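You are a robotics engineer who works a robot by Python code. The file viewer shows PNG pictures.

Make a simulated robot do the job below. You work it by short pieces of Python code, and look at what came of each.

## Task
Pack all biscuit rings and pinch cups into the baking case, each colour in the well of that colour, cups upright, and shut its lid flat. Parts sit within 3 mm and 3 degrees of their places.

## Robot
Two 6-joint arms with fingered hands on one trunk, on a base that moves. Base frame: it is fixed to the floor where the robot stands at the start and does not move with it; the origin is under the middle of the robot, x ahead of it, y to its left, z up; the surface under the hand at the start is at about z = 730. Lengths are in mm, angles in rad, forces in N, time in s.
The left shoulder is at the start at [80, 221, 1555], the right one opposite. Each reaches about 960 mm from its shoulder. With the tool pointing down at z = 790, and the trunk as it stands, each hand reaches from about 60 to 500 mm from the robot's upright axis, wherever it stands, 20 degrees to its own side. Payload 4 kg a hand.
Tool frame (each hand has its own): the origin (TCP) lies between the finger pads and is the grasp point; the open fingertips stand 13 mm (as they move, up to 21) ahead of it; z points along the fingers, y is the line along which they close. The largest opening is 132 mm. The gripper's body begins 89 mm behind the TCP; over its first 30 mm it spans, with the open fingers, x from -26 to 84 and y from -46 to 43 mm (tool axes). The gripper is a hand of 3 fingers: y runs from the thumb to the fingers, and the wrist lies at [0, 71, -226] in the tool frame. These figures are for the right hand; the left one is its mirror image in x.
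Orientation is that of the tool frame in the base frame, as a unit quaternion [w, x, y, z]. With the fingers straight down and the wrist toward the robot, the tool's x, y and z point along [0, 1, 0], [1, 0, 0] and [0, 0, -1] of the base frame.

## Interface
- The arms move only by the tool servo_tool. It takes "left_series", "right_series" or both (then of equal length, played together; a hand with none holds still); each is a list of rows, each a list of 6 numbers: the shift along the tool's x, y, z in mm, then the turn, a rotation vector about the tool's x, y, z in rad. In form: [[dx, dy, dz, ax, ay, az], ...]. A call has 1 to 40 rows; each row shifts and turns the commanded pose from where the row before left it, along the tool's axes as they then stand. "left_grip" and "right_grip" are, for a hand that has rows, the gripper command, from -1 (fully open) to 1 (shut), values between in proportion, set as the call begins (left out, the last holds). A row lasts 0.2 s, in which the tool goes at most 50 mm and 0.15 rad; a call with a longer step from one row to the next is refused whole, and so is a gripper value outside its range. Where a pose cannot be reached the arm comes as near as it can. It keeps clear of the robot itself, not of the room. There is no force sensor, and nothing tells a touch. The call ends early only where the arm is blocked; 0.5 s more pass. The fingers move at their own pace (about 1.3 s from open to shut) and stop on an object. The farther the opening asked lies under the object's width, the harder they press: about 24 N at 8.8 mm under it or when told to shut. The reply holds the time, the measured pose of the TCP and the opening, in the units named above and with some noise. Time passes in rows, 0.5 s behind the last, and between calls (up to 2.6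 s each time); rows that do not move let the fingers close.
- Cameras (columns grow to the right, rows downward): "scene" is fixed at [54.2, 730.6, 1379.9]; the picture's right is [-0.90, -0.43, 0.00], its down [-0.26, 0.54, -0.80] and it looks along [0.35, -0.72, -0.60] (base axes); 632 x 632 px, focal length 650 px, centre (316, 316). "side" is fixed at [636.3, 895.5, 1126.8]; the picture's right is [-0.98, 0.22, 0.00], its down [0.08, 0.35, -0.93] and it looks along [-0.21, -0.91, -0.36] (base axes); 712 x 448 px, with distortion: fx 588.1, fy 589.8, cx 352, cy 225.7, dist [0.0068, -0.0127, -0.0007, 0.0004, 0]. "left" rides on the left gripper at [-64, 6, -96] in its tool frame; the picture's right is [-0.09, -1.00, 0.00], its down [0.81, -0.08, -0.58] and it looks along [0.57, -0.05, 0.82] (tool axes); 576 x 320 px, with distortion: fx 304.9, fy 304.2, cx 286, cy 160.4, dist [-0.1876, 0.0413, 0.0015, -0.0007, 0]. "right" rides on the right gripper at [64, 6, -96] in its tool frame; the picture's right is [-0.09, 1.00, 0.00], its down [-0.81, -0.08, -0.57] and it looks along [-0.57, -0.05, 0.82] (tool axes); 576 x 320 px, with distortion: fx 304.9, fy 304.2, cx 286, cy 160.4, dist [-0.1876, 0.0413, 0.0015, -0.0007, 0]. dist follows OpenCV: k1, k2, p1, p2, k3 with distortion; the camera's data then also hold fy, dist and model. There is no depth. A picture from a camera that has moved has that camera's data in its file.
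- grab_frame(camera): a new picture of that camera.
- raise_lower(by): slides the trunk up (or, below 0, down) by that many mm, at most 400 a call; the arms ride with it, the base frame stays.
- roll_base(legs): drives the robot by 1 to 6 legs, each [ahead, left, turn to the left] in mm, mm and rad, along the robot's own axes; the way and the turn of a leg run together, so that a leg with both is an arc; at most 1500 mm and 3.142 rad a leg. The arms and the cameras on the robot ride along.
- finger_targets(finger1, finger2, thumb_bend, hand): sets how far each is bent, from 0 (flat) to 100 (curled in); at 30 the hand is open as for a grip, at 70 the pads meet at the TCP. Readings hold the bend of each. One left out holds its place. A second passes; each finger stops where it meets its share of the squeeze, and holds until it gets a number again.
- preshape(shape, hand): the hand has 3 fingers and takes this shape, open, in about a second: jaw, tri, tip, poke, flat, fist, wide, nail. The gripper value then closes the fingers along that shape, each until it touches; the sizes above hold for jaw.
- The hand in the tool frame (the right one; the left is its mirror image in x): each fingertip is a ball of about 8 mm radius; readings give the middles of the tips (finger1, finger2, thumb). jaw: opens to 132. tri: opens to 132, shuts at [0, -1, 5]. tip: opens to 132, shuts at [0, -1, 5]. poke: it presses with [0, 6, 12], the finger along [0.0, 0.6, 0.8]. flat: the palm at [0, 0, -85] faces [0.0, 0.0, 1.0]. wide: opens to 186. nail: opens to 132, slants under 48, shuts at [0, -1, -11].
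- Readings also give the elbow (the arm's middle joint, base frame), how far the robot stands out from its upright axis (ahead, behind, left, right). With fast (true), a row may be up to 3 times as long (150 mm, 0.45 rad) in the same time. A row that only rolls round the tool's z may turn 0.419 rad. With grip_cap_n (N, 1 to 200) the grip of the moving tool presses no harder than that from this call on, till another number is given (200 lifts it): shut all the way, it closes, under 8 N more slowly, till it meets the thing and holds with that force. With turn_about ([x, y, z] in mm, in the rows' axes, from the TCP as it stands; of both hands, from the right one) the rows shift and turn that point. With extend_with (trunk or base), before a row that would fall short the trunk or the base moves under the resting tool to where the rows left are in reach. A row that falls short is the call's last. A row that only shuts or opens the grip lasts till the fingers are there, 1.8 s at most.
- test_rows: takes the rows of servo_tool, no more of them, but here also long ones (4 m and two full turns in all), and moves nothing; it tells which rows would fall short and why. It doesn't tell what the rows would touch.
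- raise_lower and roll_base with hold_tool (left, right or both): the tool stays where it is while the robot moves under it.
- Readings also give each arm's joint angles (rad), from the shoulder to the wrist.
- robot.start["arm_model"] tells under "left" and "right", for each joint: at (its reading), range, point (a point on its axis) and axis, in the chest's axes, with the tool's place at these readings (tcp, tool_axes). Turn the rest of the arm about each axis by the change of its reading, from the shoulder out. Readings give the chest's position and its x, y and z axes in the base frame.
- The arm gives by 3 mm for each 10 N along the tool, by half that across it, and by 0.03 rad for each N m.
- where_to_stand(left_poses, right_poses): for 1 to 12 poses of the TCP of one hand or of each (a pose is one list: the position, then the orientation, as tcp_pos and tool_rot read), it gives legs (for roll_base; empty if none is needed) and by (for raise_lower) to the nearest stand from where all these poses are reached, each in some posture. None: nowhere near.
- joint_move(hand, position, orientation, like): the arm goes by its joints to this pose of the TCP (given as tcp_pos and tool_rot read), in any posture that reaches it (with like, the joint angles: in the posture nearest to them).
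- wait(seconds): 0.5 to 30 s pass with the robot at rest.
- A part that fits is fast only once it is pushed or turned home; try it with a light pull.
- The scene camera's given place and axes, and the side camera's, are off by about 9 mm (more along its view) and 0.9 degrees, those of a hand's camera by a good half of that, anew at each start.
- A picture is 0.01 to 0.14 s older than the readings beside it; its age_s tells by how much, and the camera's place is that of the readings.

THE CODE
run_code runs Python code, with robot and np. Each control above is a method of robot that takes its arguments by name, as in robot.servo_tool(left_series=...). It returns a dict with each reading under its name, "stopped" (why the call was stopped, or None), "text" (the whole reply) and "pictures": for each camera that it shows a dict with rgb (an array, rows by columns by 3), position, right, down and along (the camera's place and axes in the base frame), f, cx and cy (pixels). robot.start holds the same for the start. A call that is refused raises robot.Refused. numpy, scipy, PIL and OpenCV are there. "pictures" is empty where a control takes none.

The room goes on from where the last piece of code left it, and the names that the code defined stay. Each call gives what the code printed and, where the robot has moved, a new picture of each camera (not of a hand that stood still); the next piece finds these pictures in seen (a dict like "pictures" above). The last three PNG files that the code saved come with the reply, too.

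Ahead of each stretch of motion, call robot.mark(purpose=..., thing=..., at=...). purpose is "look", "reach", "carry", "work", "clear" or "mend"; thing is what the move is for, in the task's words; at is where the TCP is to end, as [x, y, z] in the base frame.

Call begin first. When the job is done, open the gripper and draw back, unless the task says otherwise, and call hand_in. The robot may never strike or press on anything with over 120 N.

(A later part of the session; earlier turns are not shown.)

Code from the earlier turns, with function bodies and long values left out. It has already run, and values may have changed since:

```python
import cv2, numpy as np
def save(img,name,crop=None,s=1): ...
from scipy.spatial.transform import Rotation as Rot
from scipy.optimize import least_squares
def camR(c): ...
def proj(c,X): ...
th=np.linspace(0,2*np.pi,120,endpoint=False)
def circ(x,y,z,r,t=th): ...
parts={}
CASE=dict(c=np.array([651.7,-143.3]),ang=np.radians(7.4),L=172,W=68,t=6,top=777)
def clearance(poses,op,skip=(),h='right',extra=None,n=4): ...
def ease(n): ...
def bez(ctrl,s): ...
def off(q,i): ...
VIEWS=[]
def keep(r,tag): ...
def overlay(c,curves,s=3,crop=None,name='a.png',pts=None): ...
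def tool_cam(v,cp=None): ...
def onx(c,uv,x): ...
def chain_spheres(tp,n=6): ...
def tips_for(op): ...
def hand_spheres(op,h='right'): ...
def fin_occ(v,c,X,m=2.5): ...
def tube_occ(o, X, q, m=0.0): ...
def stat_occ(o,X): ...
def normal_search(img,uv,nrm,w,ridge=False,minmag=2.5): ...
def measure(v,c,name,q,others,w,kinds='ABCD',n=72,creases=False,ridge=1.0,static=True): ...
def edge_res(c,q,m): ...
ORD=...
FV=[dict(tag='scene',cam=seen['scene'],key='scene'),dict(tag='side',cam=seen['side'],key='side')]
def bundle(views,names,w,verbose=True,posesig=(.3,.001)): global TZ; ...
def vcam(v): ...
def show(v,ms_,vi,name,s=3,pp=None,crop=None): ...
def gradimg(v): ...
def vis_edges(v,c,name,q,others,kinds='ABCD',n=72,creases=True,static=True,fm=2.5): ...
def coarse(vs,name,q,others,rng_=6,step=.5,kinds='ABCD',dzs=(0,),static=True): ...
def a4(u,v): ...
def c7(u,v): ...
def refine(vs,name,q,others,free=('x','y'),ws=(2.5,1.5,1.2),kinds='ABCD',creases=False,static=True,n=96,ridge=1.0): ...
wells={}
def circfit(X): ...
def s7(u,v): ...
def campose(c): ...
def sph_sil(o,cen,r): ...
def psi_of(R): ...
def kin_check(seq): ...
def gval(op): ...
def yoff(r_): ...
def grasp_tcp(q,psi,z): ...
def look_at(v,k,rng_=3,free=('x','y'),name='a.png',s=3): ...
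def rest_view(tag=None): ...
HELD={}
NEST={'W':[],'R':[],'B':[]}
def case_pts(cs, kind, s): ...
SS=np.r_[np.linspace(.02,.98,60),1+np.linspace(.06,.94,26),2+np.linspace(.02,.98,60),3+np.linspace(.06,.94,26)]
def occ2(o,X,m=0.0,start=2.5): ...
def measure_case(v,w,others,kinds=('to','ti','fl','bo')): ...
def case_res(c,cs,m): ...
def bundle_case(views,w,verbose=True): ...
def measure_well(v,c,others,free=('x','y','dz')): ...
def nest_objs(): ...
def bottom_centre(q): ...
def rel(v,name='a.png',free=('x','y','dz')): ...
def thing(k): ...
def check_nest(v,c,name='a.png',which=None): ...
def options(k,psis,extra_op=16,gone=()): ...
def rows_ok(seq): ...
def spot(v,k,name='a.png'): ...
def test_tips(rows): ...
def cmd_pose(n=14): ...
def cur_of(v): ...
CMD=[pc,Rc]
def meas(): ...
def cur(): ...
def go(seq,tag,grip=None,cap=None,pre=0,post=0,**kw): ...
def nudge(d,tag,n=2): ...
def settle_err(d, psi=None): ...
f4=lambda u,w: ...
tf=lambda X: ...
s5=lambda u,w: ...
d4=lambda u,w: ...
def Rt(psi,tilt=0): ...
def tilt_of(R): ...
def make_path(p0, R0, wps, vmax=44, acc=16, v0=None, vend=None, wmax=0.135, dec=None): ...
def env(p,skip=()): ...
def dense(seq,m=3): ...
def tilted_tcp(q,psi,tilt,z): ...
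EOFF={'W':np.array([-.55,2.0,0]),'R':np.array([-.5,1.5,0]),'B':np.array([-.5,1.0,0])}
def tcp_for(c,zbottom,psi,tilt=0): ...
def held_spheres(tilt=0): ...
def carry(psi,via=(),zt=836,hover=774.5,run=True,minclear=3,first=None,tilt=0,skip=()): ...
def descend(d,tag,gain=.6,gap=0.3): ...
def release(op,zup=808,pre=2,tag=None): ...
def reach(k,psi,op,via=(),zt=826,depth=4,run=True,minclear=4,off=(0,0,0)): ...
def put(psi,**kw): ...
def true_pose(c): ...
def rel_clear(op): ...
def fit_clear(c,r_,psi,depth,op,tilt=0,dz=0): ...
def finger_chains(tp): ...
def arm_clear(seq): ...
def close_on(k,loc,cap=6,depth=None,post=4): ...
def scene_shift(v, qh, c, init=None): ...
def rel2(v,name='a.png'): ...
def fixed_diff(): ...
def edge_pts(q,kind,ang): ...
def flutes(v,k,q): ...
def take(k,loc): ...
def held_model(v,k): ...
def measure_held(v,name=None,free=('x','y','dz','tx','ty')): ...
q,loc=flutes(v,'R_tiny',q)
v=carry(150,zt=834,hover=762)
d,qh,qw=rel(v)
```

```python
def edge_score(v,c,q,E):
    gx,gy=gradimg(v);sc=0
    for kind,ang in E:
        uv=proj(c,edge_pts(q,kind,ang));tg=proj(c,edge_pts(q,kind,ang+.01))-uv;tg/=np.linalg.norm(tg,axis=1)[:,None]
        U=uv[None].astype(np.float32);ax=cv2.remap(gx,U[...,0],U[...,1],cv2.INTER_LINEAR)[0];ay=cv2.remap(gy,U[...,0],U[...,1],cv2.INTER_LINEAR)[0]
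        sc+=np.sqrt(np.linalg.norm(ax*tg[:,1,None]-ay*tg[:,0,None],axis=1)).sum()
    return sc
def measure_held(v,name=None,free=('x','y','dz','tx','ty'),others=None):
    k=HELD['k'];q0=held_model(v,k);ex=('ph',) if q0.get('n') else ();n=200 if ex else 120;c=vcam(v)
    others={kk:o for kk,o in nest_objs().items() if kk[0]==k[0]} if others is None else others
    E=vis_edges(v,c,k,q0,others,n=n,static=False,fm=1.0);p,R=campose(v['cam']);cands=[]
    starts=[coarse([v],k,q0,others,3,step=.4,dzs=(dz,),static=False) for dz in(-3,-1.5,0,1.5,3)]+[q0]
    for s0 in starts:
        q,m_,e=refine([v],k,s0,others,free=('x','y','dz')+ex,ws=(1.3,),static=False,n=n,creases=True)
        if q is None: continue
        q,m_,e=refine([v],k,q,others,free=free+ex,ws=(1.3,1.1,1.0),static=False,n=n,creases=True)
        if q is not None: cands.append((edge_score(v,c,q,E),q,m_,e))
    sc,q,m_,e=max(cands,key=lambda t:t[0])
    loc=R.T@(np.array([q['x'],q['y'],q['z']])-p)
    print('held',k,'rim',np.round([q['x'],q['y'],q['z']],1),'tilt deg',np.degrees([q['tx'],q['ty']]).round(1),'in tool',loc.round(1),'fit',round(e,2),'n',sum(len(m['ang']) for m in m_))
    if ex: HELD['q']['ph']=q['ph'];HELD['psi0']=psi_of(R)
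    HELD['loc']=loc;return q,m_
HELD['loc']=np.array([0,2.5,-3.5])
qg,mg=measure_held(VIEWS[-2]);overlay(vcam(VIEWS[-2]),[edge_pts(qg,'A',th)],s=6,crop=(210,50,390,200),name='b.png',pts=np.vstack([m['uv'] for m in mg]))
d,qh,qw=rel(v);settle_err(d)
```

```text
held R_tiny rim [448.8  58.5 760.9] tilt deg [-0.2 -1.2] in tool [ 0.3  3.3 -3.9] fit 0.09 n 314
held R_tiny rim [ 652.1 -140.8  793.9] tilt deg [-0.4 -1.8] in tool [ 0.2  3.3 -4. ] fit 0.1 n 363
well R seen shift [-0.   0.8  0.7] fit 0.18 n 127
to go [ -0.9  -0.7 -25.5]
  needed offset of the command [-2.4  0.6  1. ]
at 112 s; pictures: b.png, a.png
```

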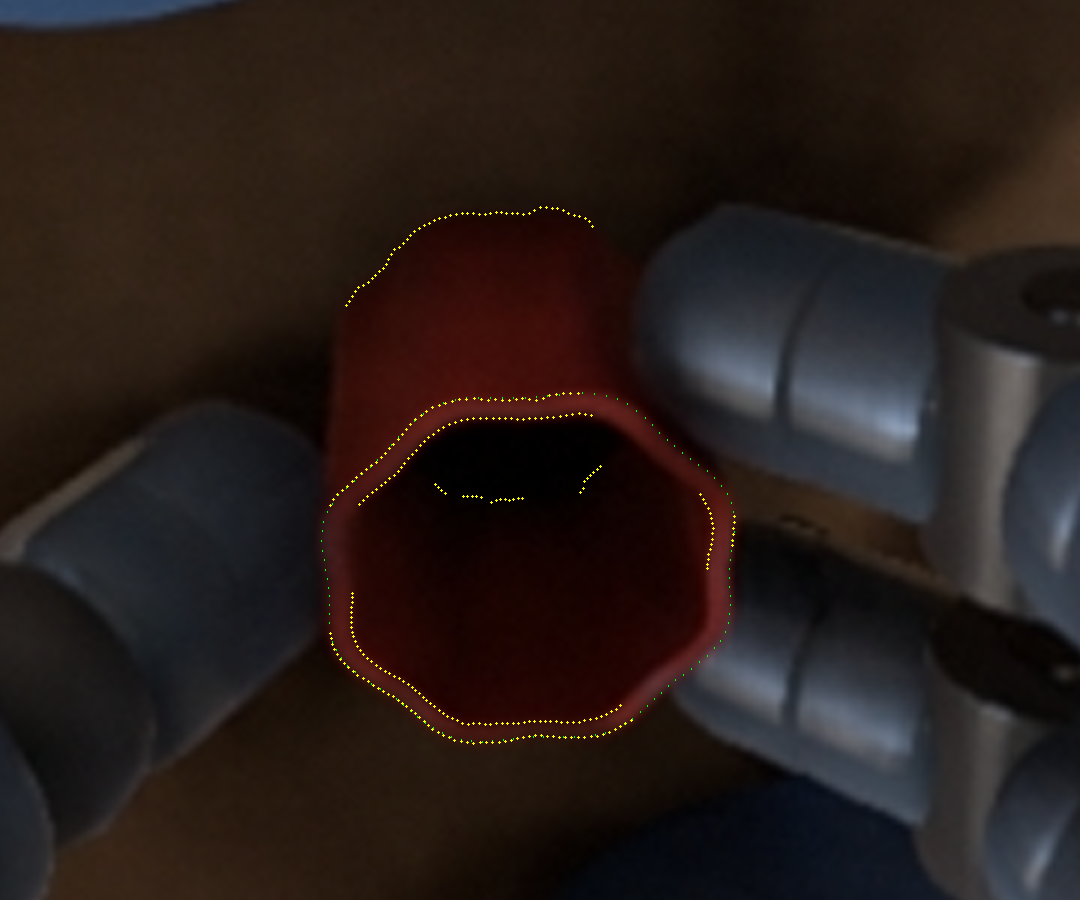

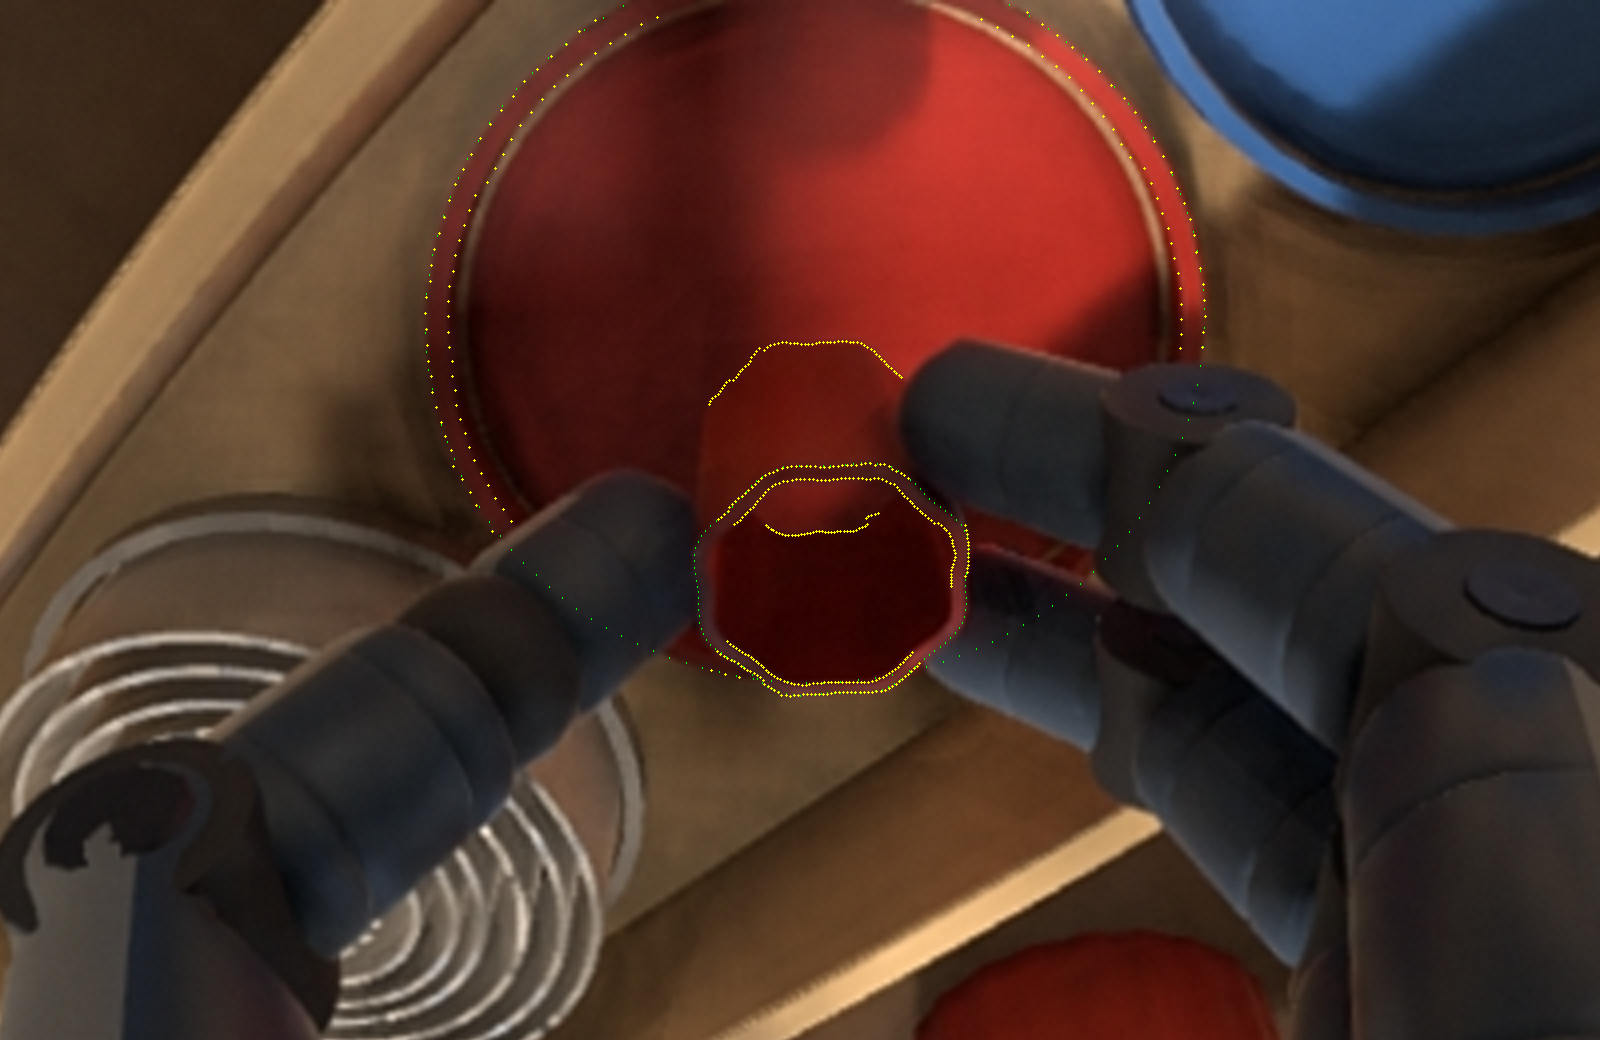

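```python
v=descend(d,'down R_tiny',gain=.5)
d,qh,qw=rel(v);settle_err(d)
```

```text
[down R_tiny] rows 5 cmd [ 653.1 -143.   765. ] cam-cmd [-0.4  0.7 -1.6] read-cmd [-0.1  1.3 -1.4] rot [-0.1 -3.1  4.2] open 20.5 base [39.5, 11.8, 0.241] chest 1345.1 t 113.6
held R_tiny rim [ 649.9 -141.2  767.7] tilt deg [ 0.7 -1.6] in tool [ 0.4  3.  -4.3] fit 0.1 n 304
well R seen shift [-1.4  0.8  0.2] fit 0.16 n 177
to go [-0.  -0.8  0.1]
  needed offset of the command [-1.9 -0.2  1.8]
at 114 s; pictures: scene, right, side, a.png
```

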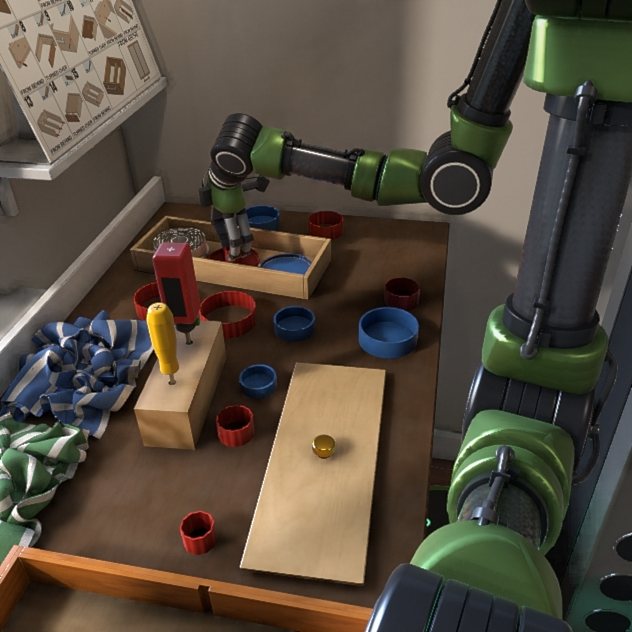

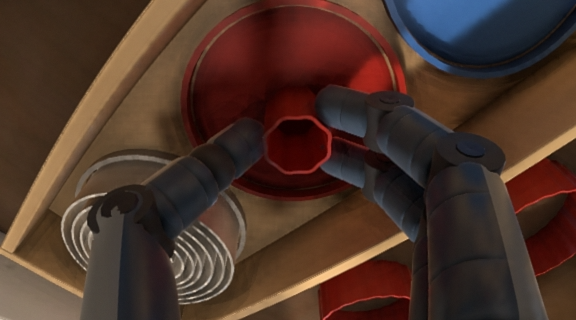

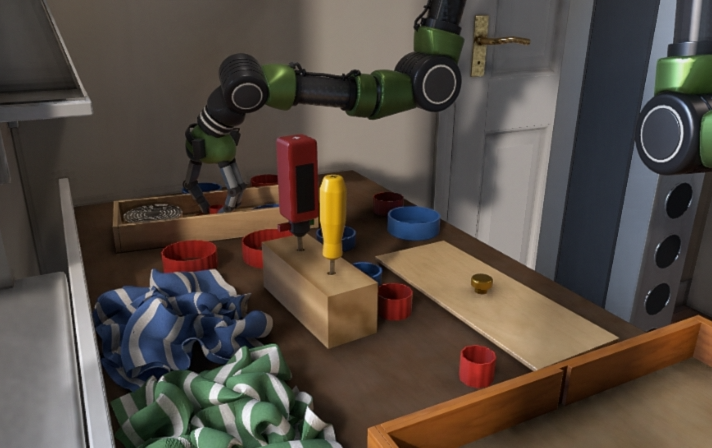

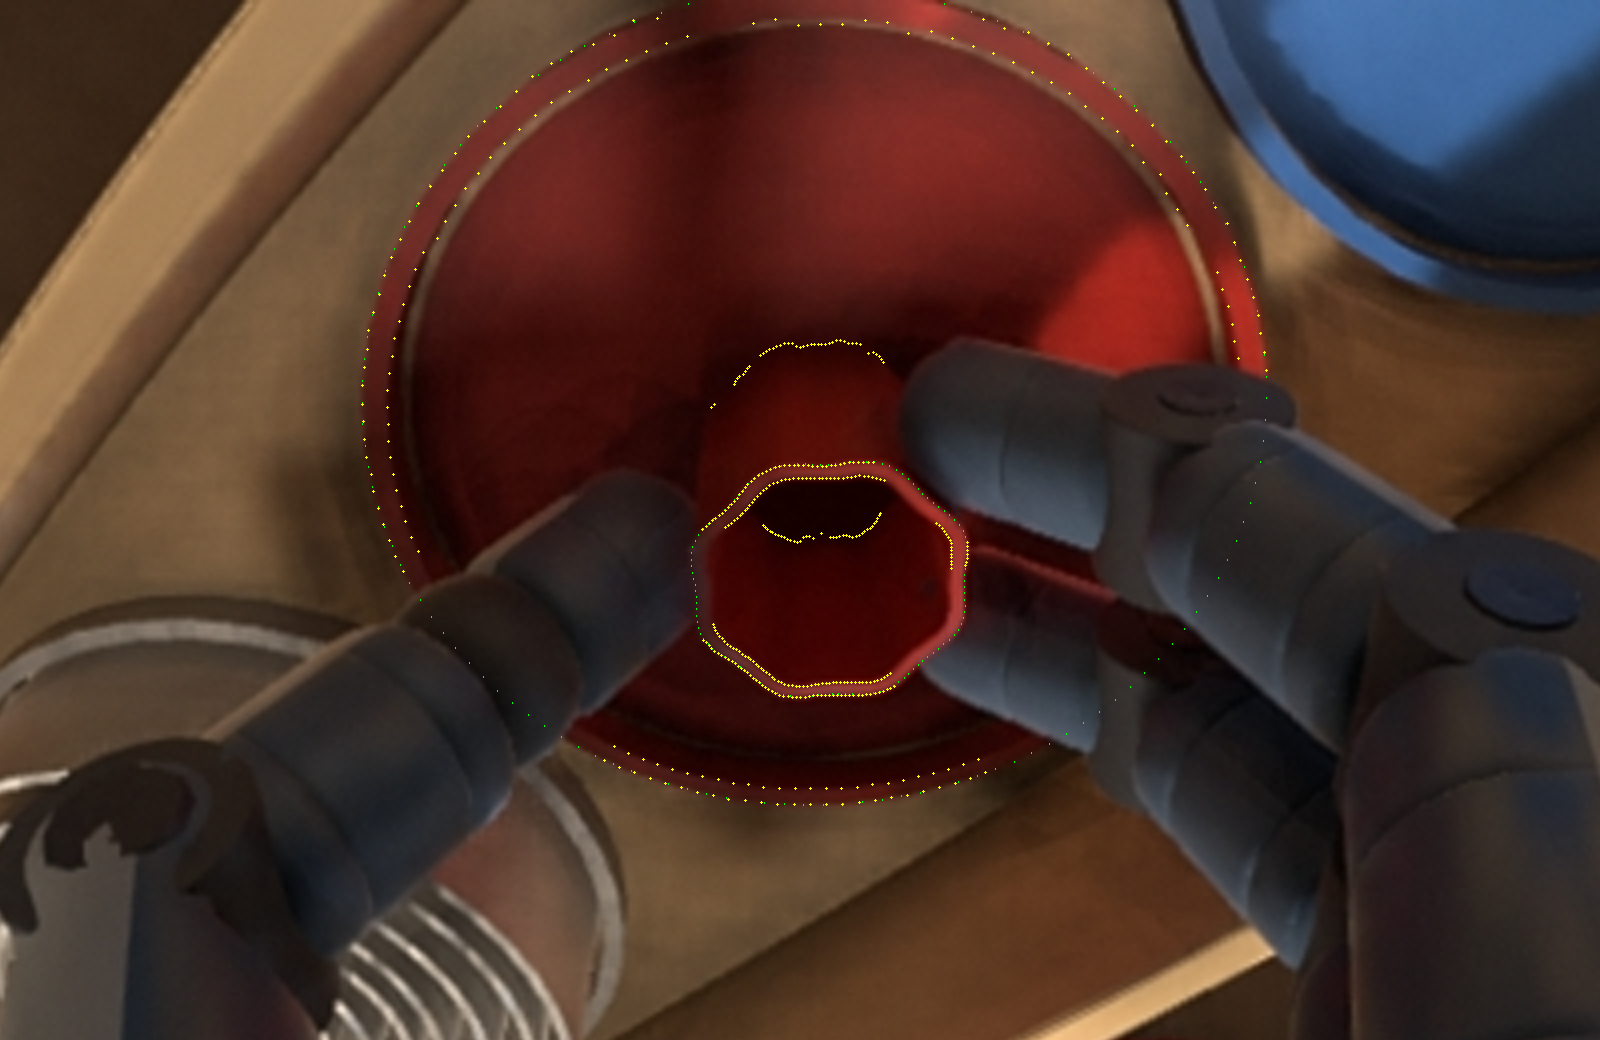

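```python
def check_nest(v,c,name='a.png',which=None,sh=None):
    objs=nest_objs();pts=[];cv_=[]
    if sh is None:
        qw,mw=measure_well(v,c,objs);sh=np.array([qw['x']-wells[c]['x'],qw['y']-wells[c]['y'],qw['z']-wells[c]['z']]);pts=[m['uv'] for m in mw]
    S_=lambda q:dict(q,x=q['x']+sh[0],y=q['y']+sh[1],z=q['z']+sh[2],zb=q['zb']+sh[2]);qw=S_(wells[c]);worst=0
    for i,q in enumerate(NEST[c]):
        if which is not None and i not in which: continue
        oth={k:S_(o) for k,o in objs.items() if k!=f'{c}{i}'};last=i==len(NEST[c])-1;ex=('ph',) if q.get('n') else ();n=200 if ex else 96
        q2=coarse([v],'n',S_(q),oth,2.5 if last else 1,step=.25,kinds='AB');q2,m_,e=refine([v],'n',q2,oth,free=('x','y')+ex,ws=(1.2,1.0),kinds='AB',creases=True,n=n)
        if q2 is None: print(q['name'],'not seen');continue
        q3,_,e3=refine([v],'n',q2,oth,free=('x','y','dz','tx','ty') if 0 else ('x','y','dz'),ws=(1.0,),kinds='AB',creases=True,n=n)
        q.update(x=q2['x']-sh[0],y=q2['y']-sh[1]);pts+=[m['uv'] for m in m_];cv_.append(edge_pts(q2,'A',th))
        if ex: q['ph']=q2['ph']
        o=[q2['x']-qw['x'],q2['y']-qw['y']];worst=max(worst,np.hypot(*o))
        print(' ',q['name'],'off centre',np.round(o,1),'fit',round(e,2),'| z free: off',np.round([q3['x']-qw['x'],q3['y']-qw['y'],q3['z']-q2['z']],1),round(e3,2))
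    if name: overlay(vcam(v),cv_,s=4,crop=(110,0,470,230),name=name,pts=np.vstack(pts))
    return worst
v=release(54)
assert check_nest(v,'R',name='b.png')<1.7
v=reach('R_small',200,55,via=[(410,30,824,178,120)],zt=822,off=(-1,0,0))
q,loc,e=spot(v,'R_small');q,loc=flutes(v,'R_small',q)
```

```text
[left R_tiny] rows 6 cmd [ 653.1 -143.   808. ] cam-cmd [-0.6  0.8  0.9] read-cmd [-1.6  2.1  1.8] rot [ 1.2 -3.8  4.4] open 54.2 base [39.5, 11.8, 0.241] chest 1345.1 t 116.3
well R seen shift [-0.3  0.2  1.5] fit 0.15 n 213
  R_tiny off centre [-0.8  0.2] fit 0.25 | z free: off [-0.4  0.8 -1.5] 0.07
21 joint margin 0.49, max joint step 0.17, min elbow bend 0.94 [('table', (10.7, 60)), ('lid', (12.4, 60)), ('case', (19.3, 6)), ('block', (30.7, 40))]
[at R_small] rows 20 cmd [376.1 388.6 755.9] cam-cmd [-1.7  0.3 -0.6] read-cmd [ 0.3  2.  -0.8] rot [-0.3  1.6  2.1] open 54.3 base [39.5, 11.8, 0.243] chest 1344.9 t 120.7
R_small seen shift [-2.2 -0.6 -1.2] fit 0.52 n 145 rim centre in tool [ 1.3  0.6 -3.4]
 flutes 10 A 0.41 r 18.57 t 1.38 fit 0.09 z 759.8 loc [ 2.   0.7 -4.5]
at 121 s; pictures: scene, right, side, b.png, a.png
```

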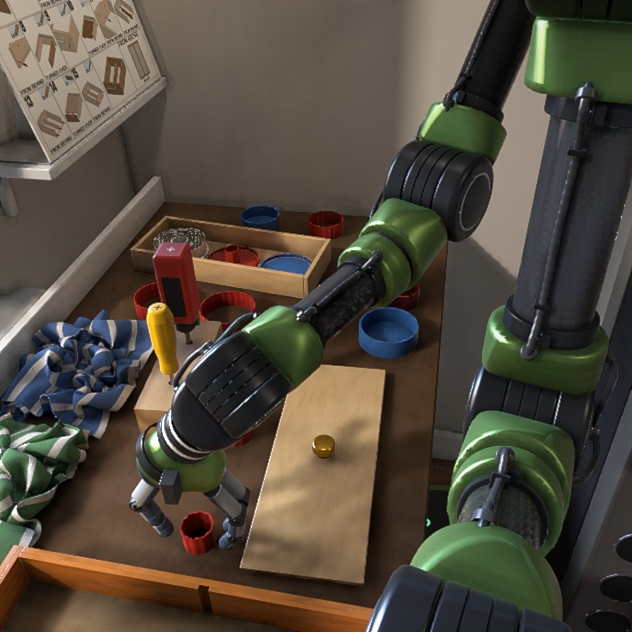

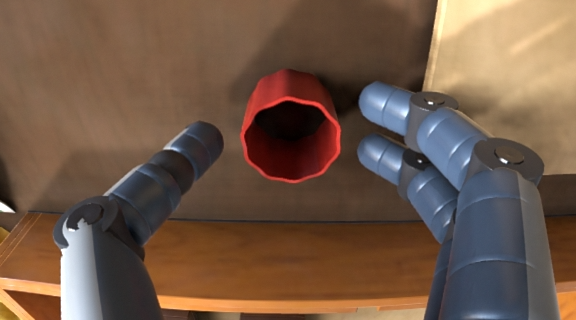

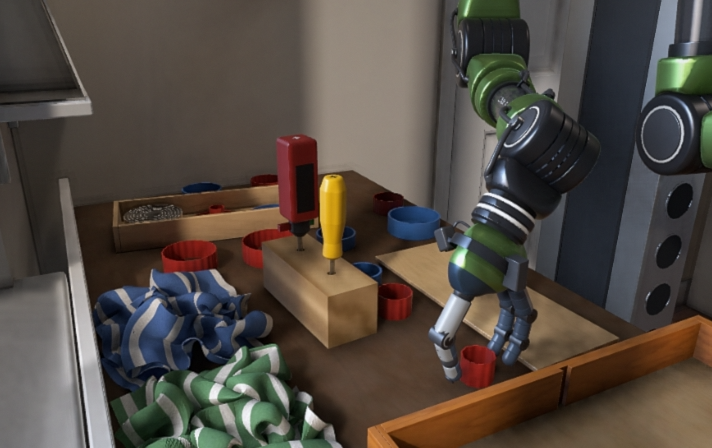

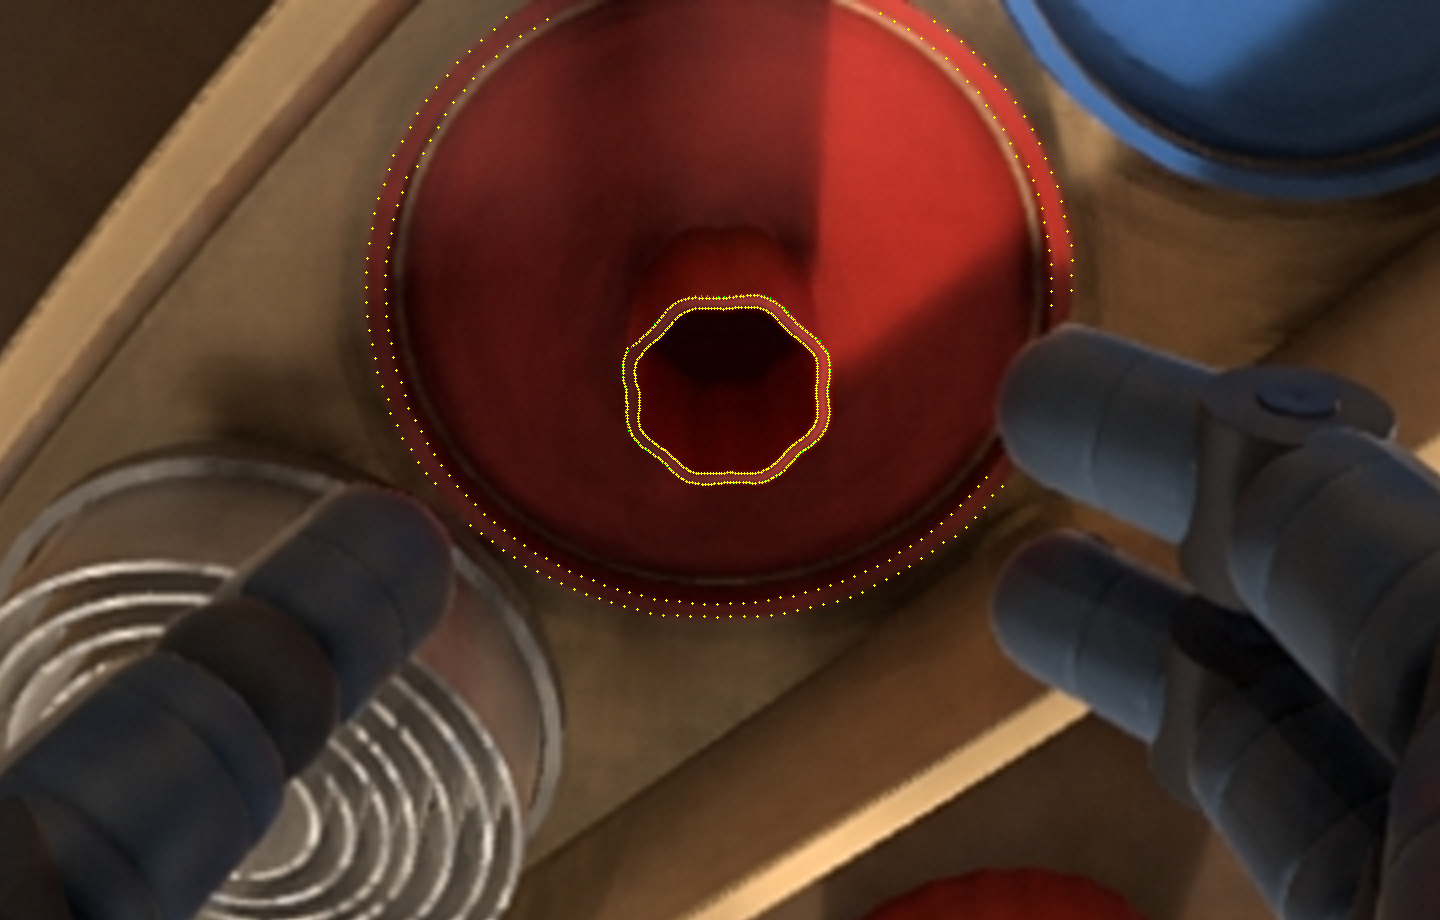

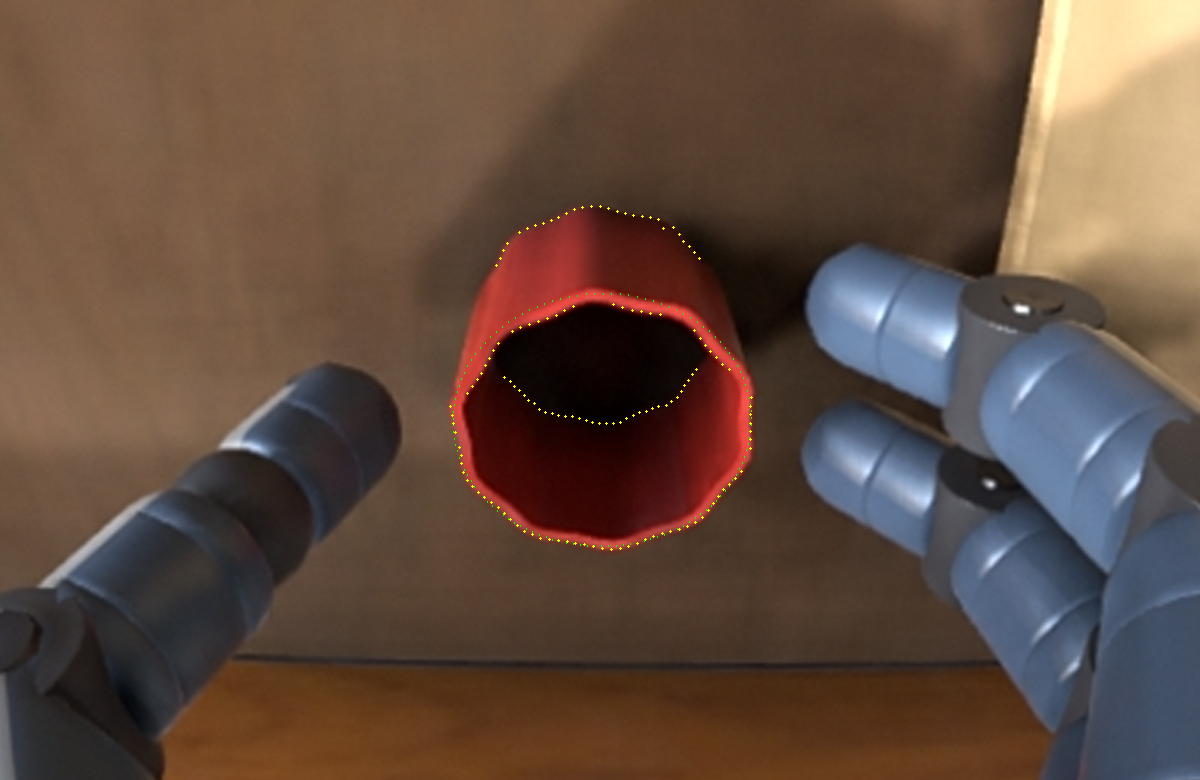

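```python
byt={v_['tag']:v_ for v_ in VIEWS}
wells['B'].update(x=543.9,y=-156.1,r=51.2)
Wn={f'W{i}':q_ for i,q_ in enumerate(NEST['W'])};cv=[]
for t_,objs in(('hover W_tiny',None),('left W_tiny',{'a':NEST['W'][0]}),('left W_left',{k_:Wn[k_] for k_ in('W0','W1','W2')}),('left W_big2',Wn),('left R_tiny',dict(Wn,a=NEST['R'][0])),('down R_tiny',dict(Wn,a=dict(NEST['R'][0],r=16))),('hover R_tiny',dict(Wn,a=dict(NEST['R'][0],r=17,zb=762,z=795)))):
    v_=dict(byt[t_]);v_['close']=True
    if objs is not None: v_['objs']=objs
    sh_=None
    if t_!='hover W_tiny':
        c_='R' if 'R_' in t_ else 'W';qw_,_=measure_well(v_,c_,v_['objs']);s_=np.array([qw_[a_]-wells[c_][a_] for a_ in'xyz']);v_['dp']=np.r_[camR(v_['cam'])@(-s_),0,0,0]
    cv.append(v_)
cv+=[VIEWS[1],VIEWS[2],VIEWS[3]]+FV
old=(dict(CASE),{k_:dict(w_) for k_,w_ in wells.items()})
for w_ in(2,1.5,1.2): ms=bundle_case(cv,w_,w_<1.3)
overlay(vcam(cv[4]),[edge_pts(q_,kd,th) for q_ in wells.values() for kd in 'A']+[case_pts(CASE,kd,SS) for kd in('to','ti','fl')],s=3,name='a.png',pts=np.vstack([m['uv'] for m in ms if m['vi']==4]))
```

```text
well W seen shift [-0.4  1.1 -0.4] fit 0.12 n 208
well W seen shift [-0.7  0.3 -0.3] fit 0.13 n 215
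well W seen shift [ 0.4  2.2 -0.5] fit 0.1 n 19
well R seen shift [-0.3  0.2  1.5] fit 0.15 n 213
well R seen shift [-1.4  0.8  0.2] fit 0.16 n 177
well R seen shift [-0.   0.8  0.7] fit 0.19 n 124
{'c': array([ 651.83, -141.93]), 'ang': np.float64(7.22), 'L': np.float64(172.99), 'W': np.float64(67.75), 't': np.float64(7.44), 'top': np.float64(776.33), 'floor': np.float64(737.35), 'zb': np.float64(730.0)}
B {'x': 545.61, 'y': -155.41, 'r': 50.42, 't': 2.9, 'z': 743.65, 'zb': 737.35} [-1.0707e+02 -3.0000e-02]
R {'x': 651.81, 'y': -141.97, 'r': 50.48, 't': 2.9, 'z': 743.65, 'zb': 737.35} [-0.03 -0.04]
W {'x': 760.2, 'y': -128.28, 'r': 53.56, 't': 2.9, 'z': 743.65, 'zb': 737.35} [ 1.0922e+02 -7.0000e-02]
hover W_tiny [ 0.    0.19  0.53 -0.18  0.48 -0.4 ]
left W_tiny [-0.42  0.13 -0.06 -0.21 -0.39  0.73]
left W_left [-0.07  0.59  0.45 -0.76 -0.05 -0.96]
left W_big2 [-0.49 -1.09 -0.54  0.71 -0.19 -0.34]
left R_tiny [ 0.15 -0.38  0.12  0.24 -0.09  1.46]
down R_tiny [-1.09  0.13 -0.48 -0.19 -0.04  0.55]
hover R_tiny [ 0.04 -0.58 -0.59  0.6   0.22  0.49]
high [-0.08  0.43  0.21 -0.55  0.48 -0.05]
low [ 0.21  0.22 -0.3  -0.03  0.47  0.02]
pre W_tiny [-0.4   0.39  0.15  1.37  1.41  0.72]
at 121 s; pictures: a.png
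```

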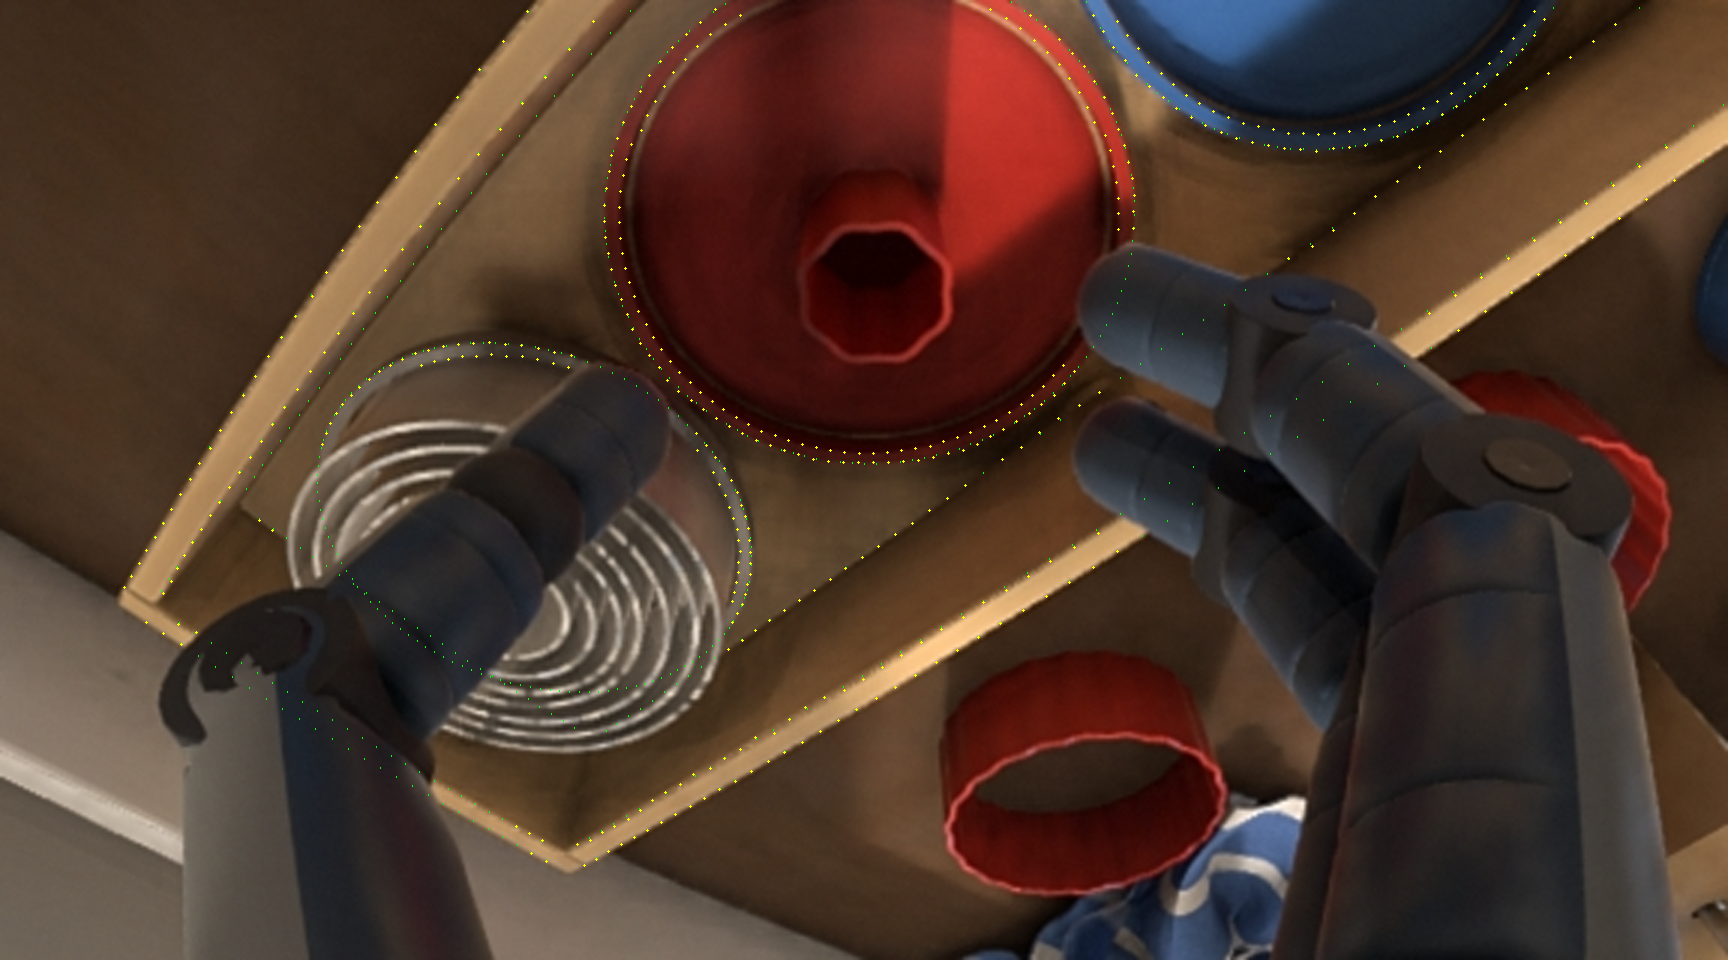

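```python
for c_ in 'WR':
    for q_ in NEST[c_]: q_['x']+=wells[c_]['x']-old[1][c_]['x'];q_['y']+=wells[c_]['y']-old[1][c_]['y']
for w_ in wells.values(): w_['z']=743.75
check_nest(byt['left R_tiny'],'R',name=None)
EOFF['R']=np.array([-1.0,0.,.3]);WELLB_OK=True
v=close_on('R_small',loc,post=3)
v,d=put(150,via=[(410,30,836,178,120)],zt=834)
```

```text
well R seen shift [0.3 0.1 0.3] fit 0.16 n 213
  R_tiny off centre [-0.8  0.3] fit 0.08 | z free: off [-0.7  0.4 -0.3] 0.07
[grip R_small] rows 4 cmd [377.  387.3 755.9] cam-cmd [-2.  -0.4 -0.7] read-cmd [-0.4 -0.   0.4] rot [0.8 0.6 2.1] open 31.9 base [39.5, 11.8, 0.241] chest 1344.9 t 122.0
held R_small rim [374.4 386.9 759.6] tilt deg [ 0.1 -0.1] in tool [-0.1  0.5 -4.4] fit 0.11 n 374
 tips [[11.3, 22.5, 5.1], [-11.8, 23.4, 4.7], [-0.2, -25.6, 4.1]]
22 joint margin 0.44, max joint step 0.19, min elbow bend 0.95 [('case', (32.5, 42)), ('table', (34.2, 0)), ('yellow', (40.5, 14)), ('lid', (41.9, 0))]
[hover R_small] rows 21 cmd [ 651.2 -142.3  800.5] cam-cmd [-2.1  0.4  0.5] read-cmd [-3.1  1.2  0.4] rot [-3.8  3.   2.1] open 31.1 base [39.5, 11.8, 0.241] chest 1344.4 t 126.8
held R_small rim [ 648.5 -140.9  805.6] tilt deg [-1.7  0.3] in tool [-0.6  1.1 -4.6] fit 0.1 n 388
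well R seen shift [0.  0.4 1.2] fit 0.19 n 128
to go [  3.5   0.2 -36.7]
  needed offset of the command [2.3 0.8 0.6]
[down R_small] rows 6 cmd [ 653.3 -142.2  764. ] cam-cmd [-1.5 -0.2 -0.6] read-cmd [-0.5  1.4 -0.2] rot [-3.7  1.9  2.9] open 31.1 base [39.5, 11.8, 0.241] chest 1344.4 t 128.4
held R_small rim [ 651.2 -141.4  768.1] tilt deg [-1.4  0.3] in tool [-0.6  1.1 -4.6] fit 0.11 n 310
well R seen shift [-0.4  0.2 -0.8] fit 0.24 n 175
to go [ 0.4  0.4 -1.2]
  needed offset of the command [ 1.3  1.2 -0.3]
at 128 s; pictures: scene, right, side, b.png, a.png
```

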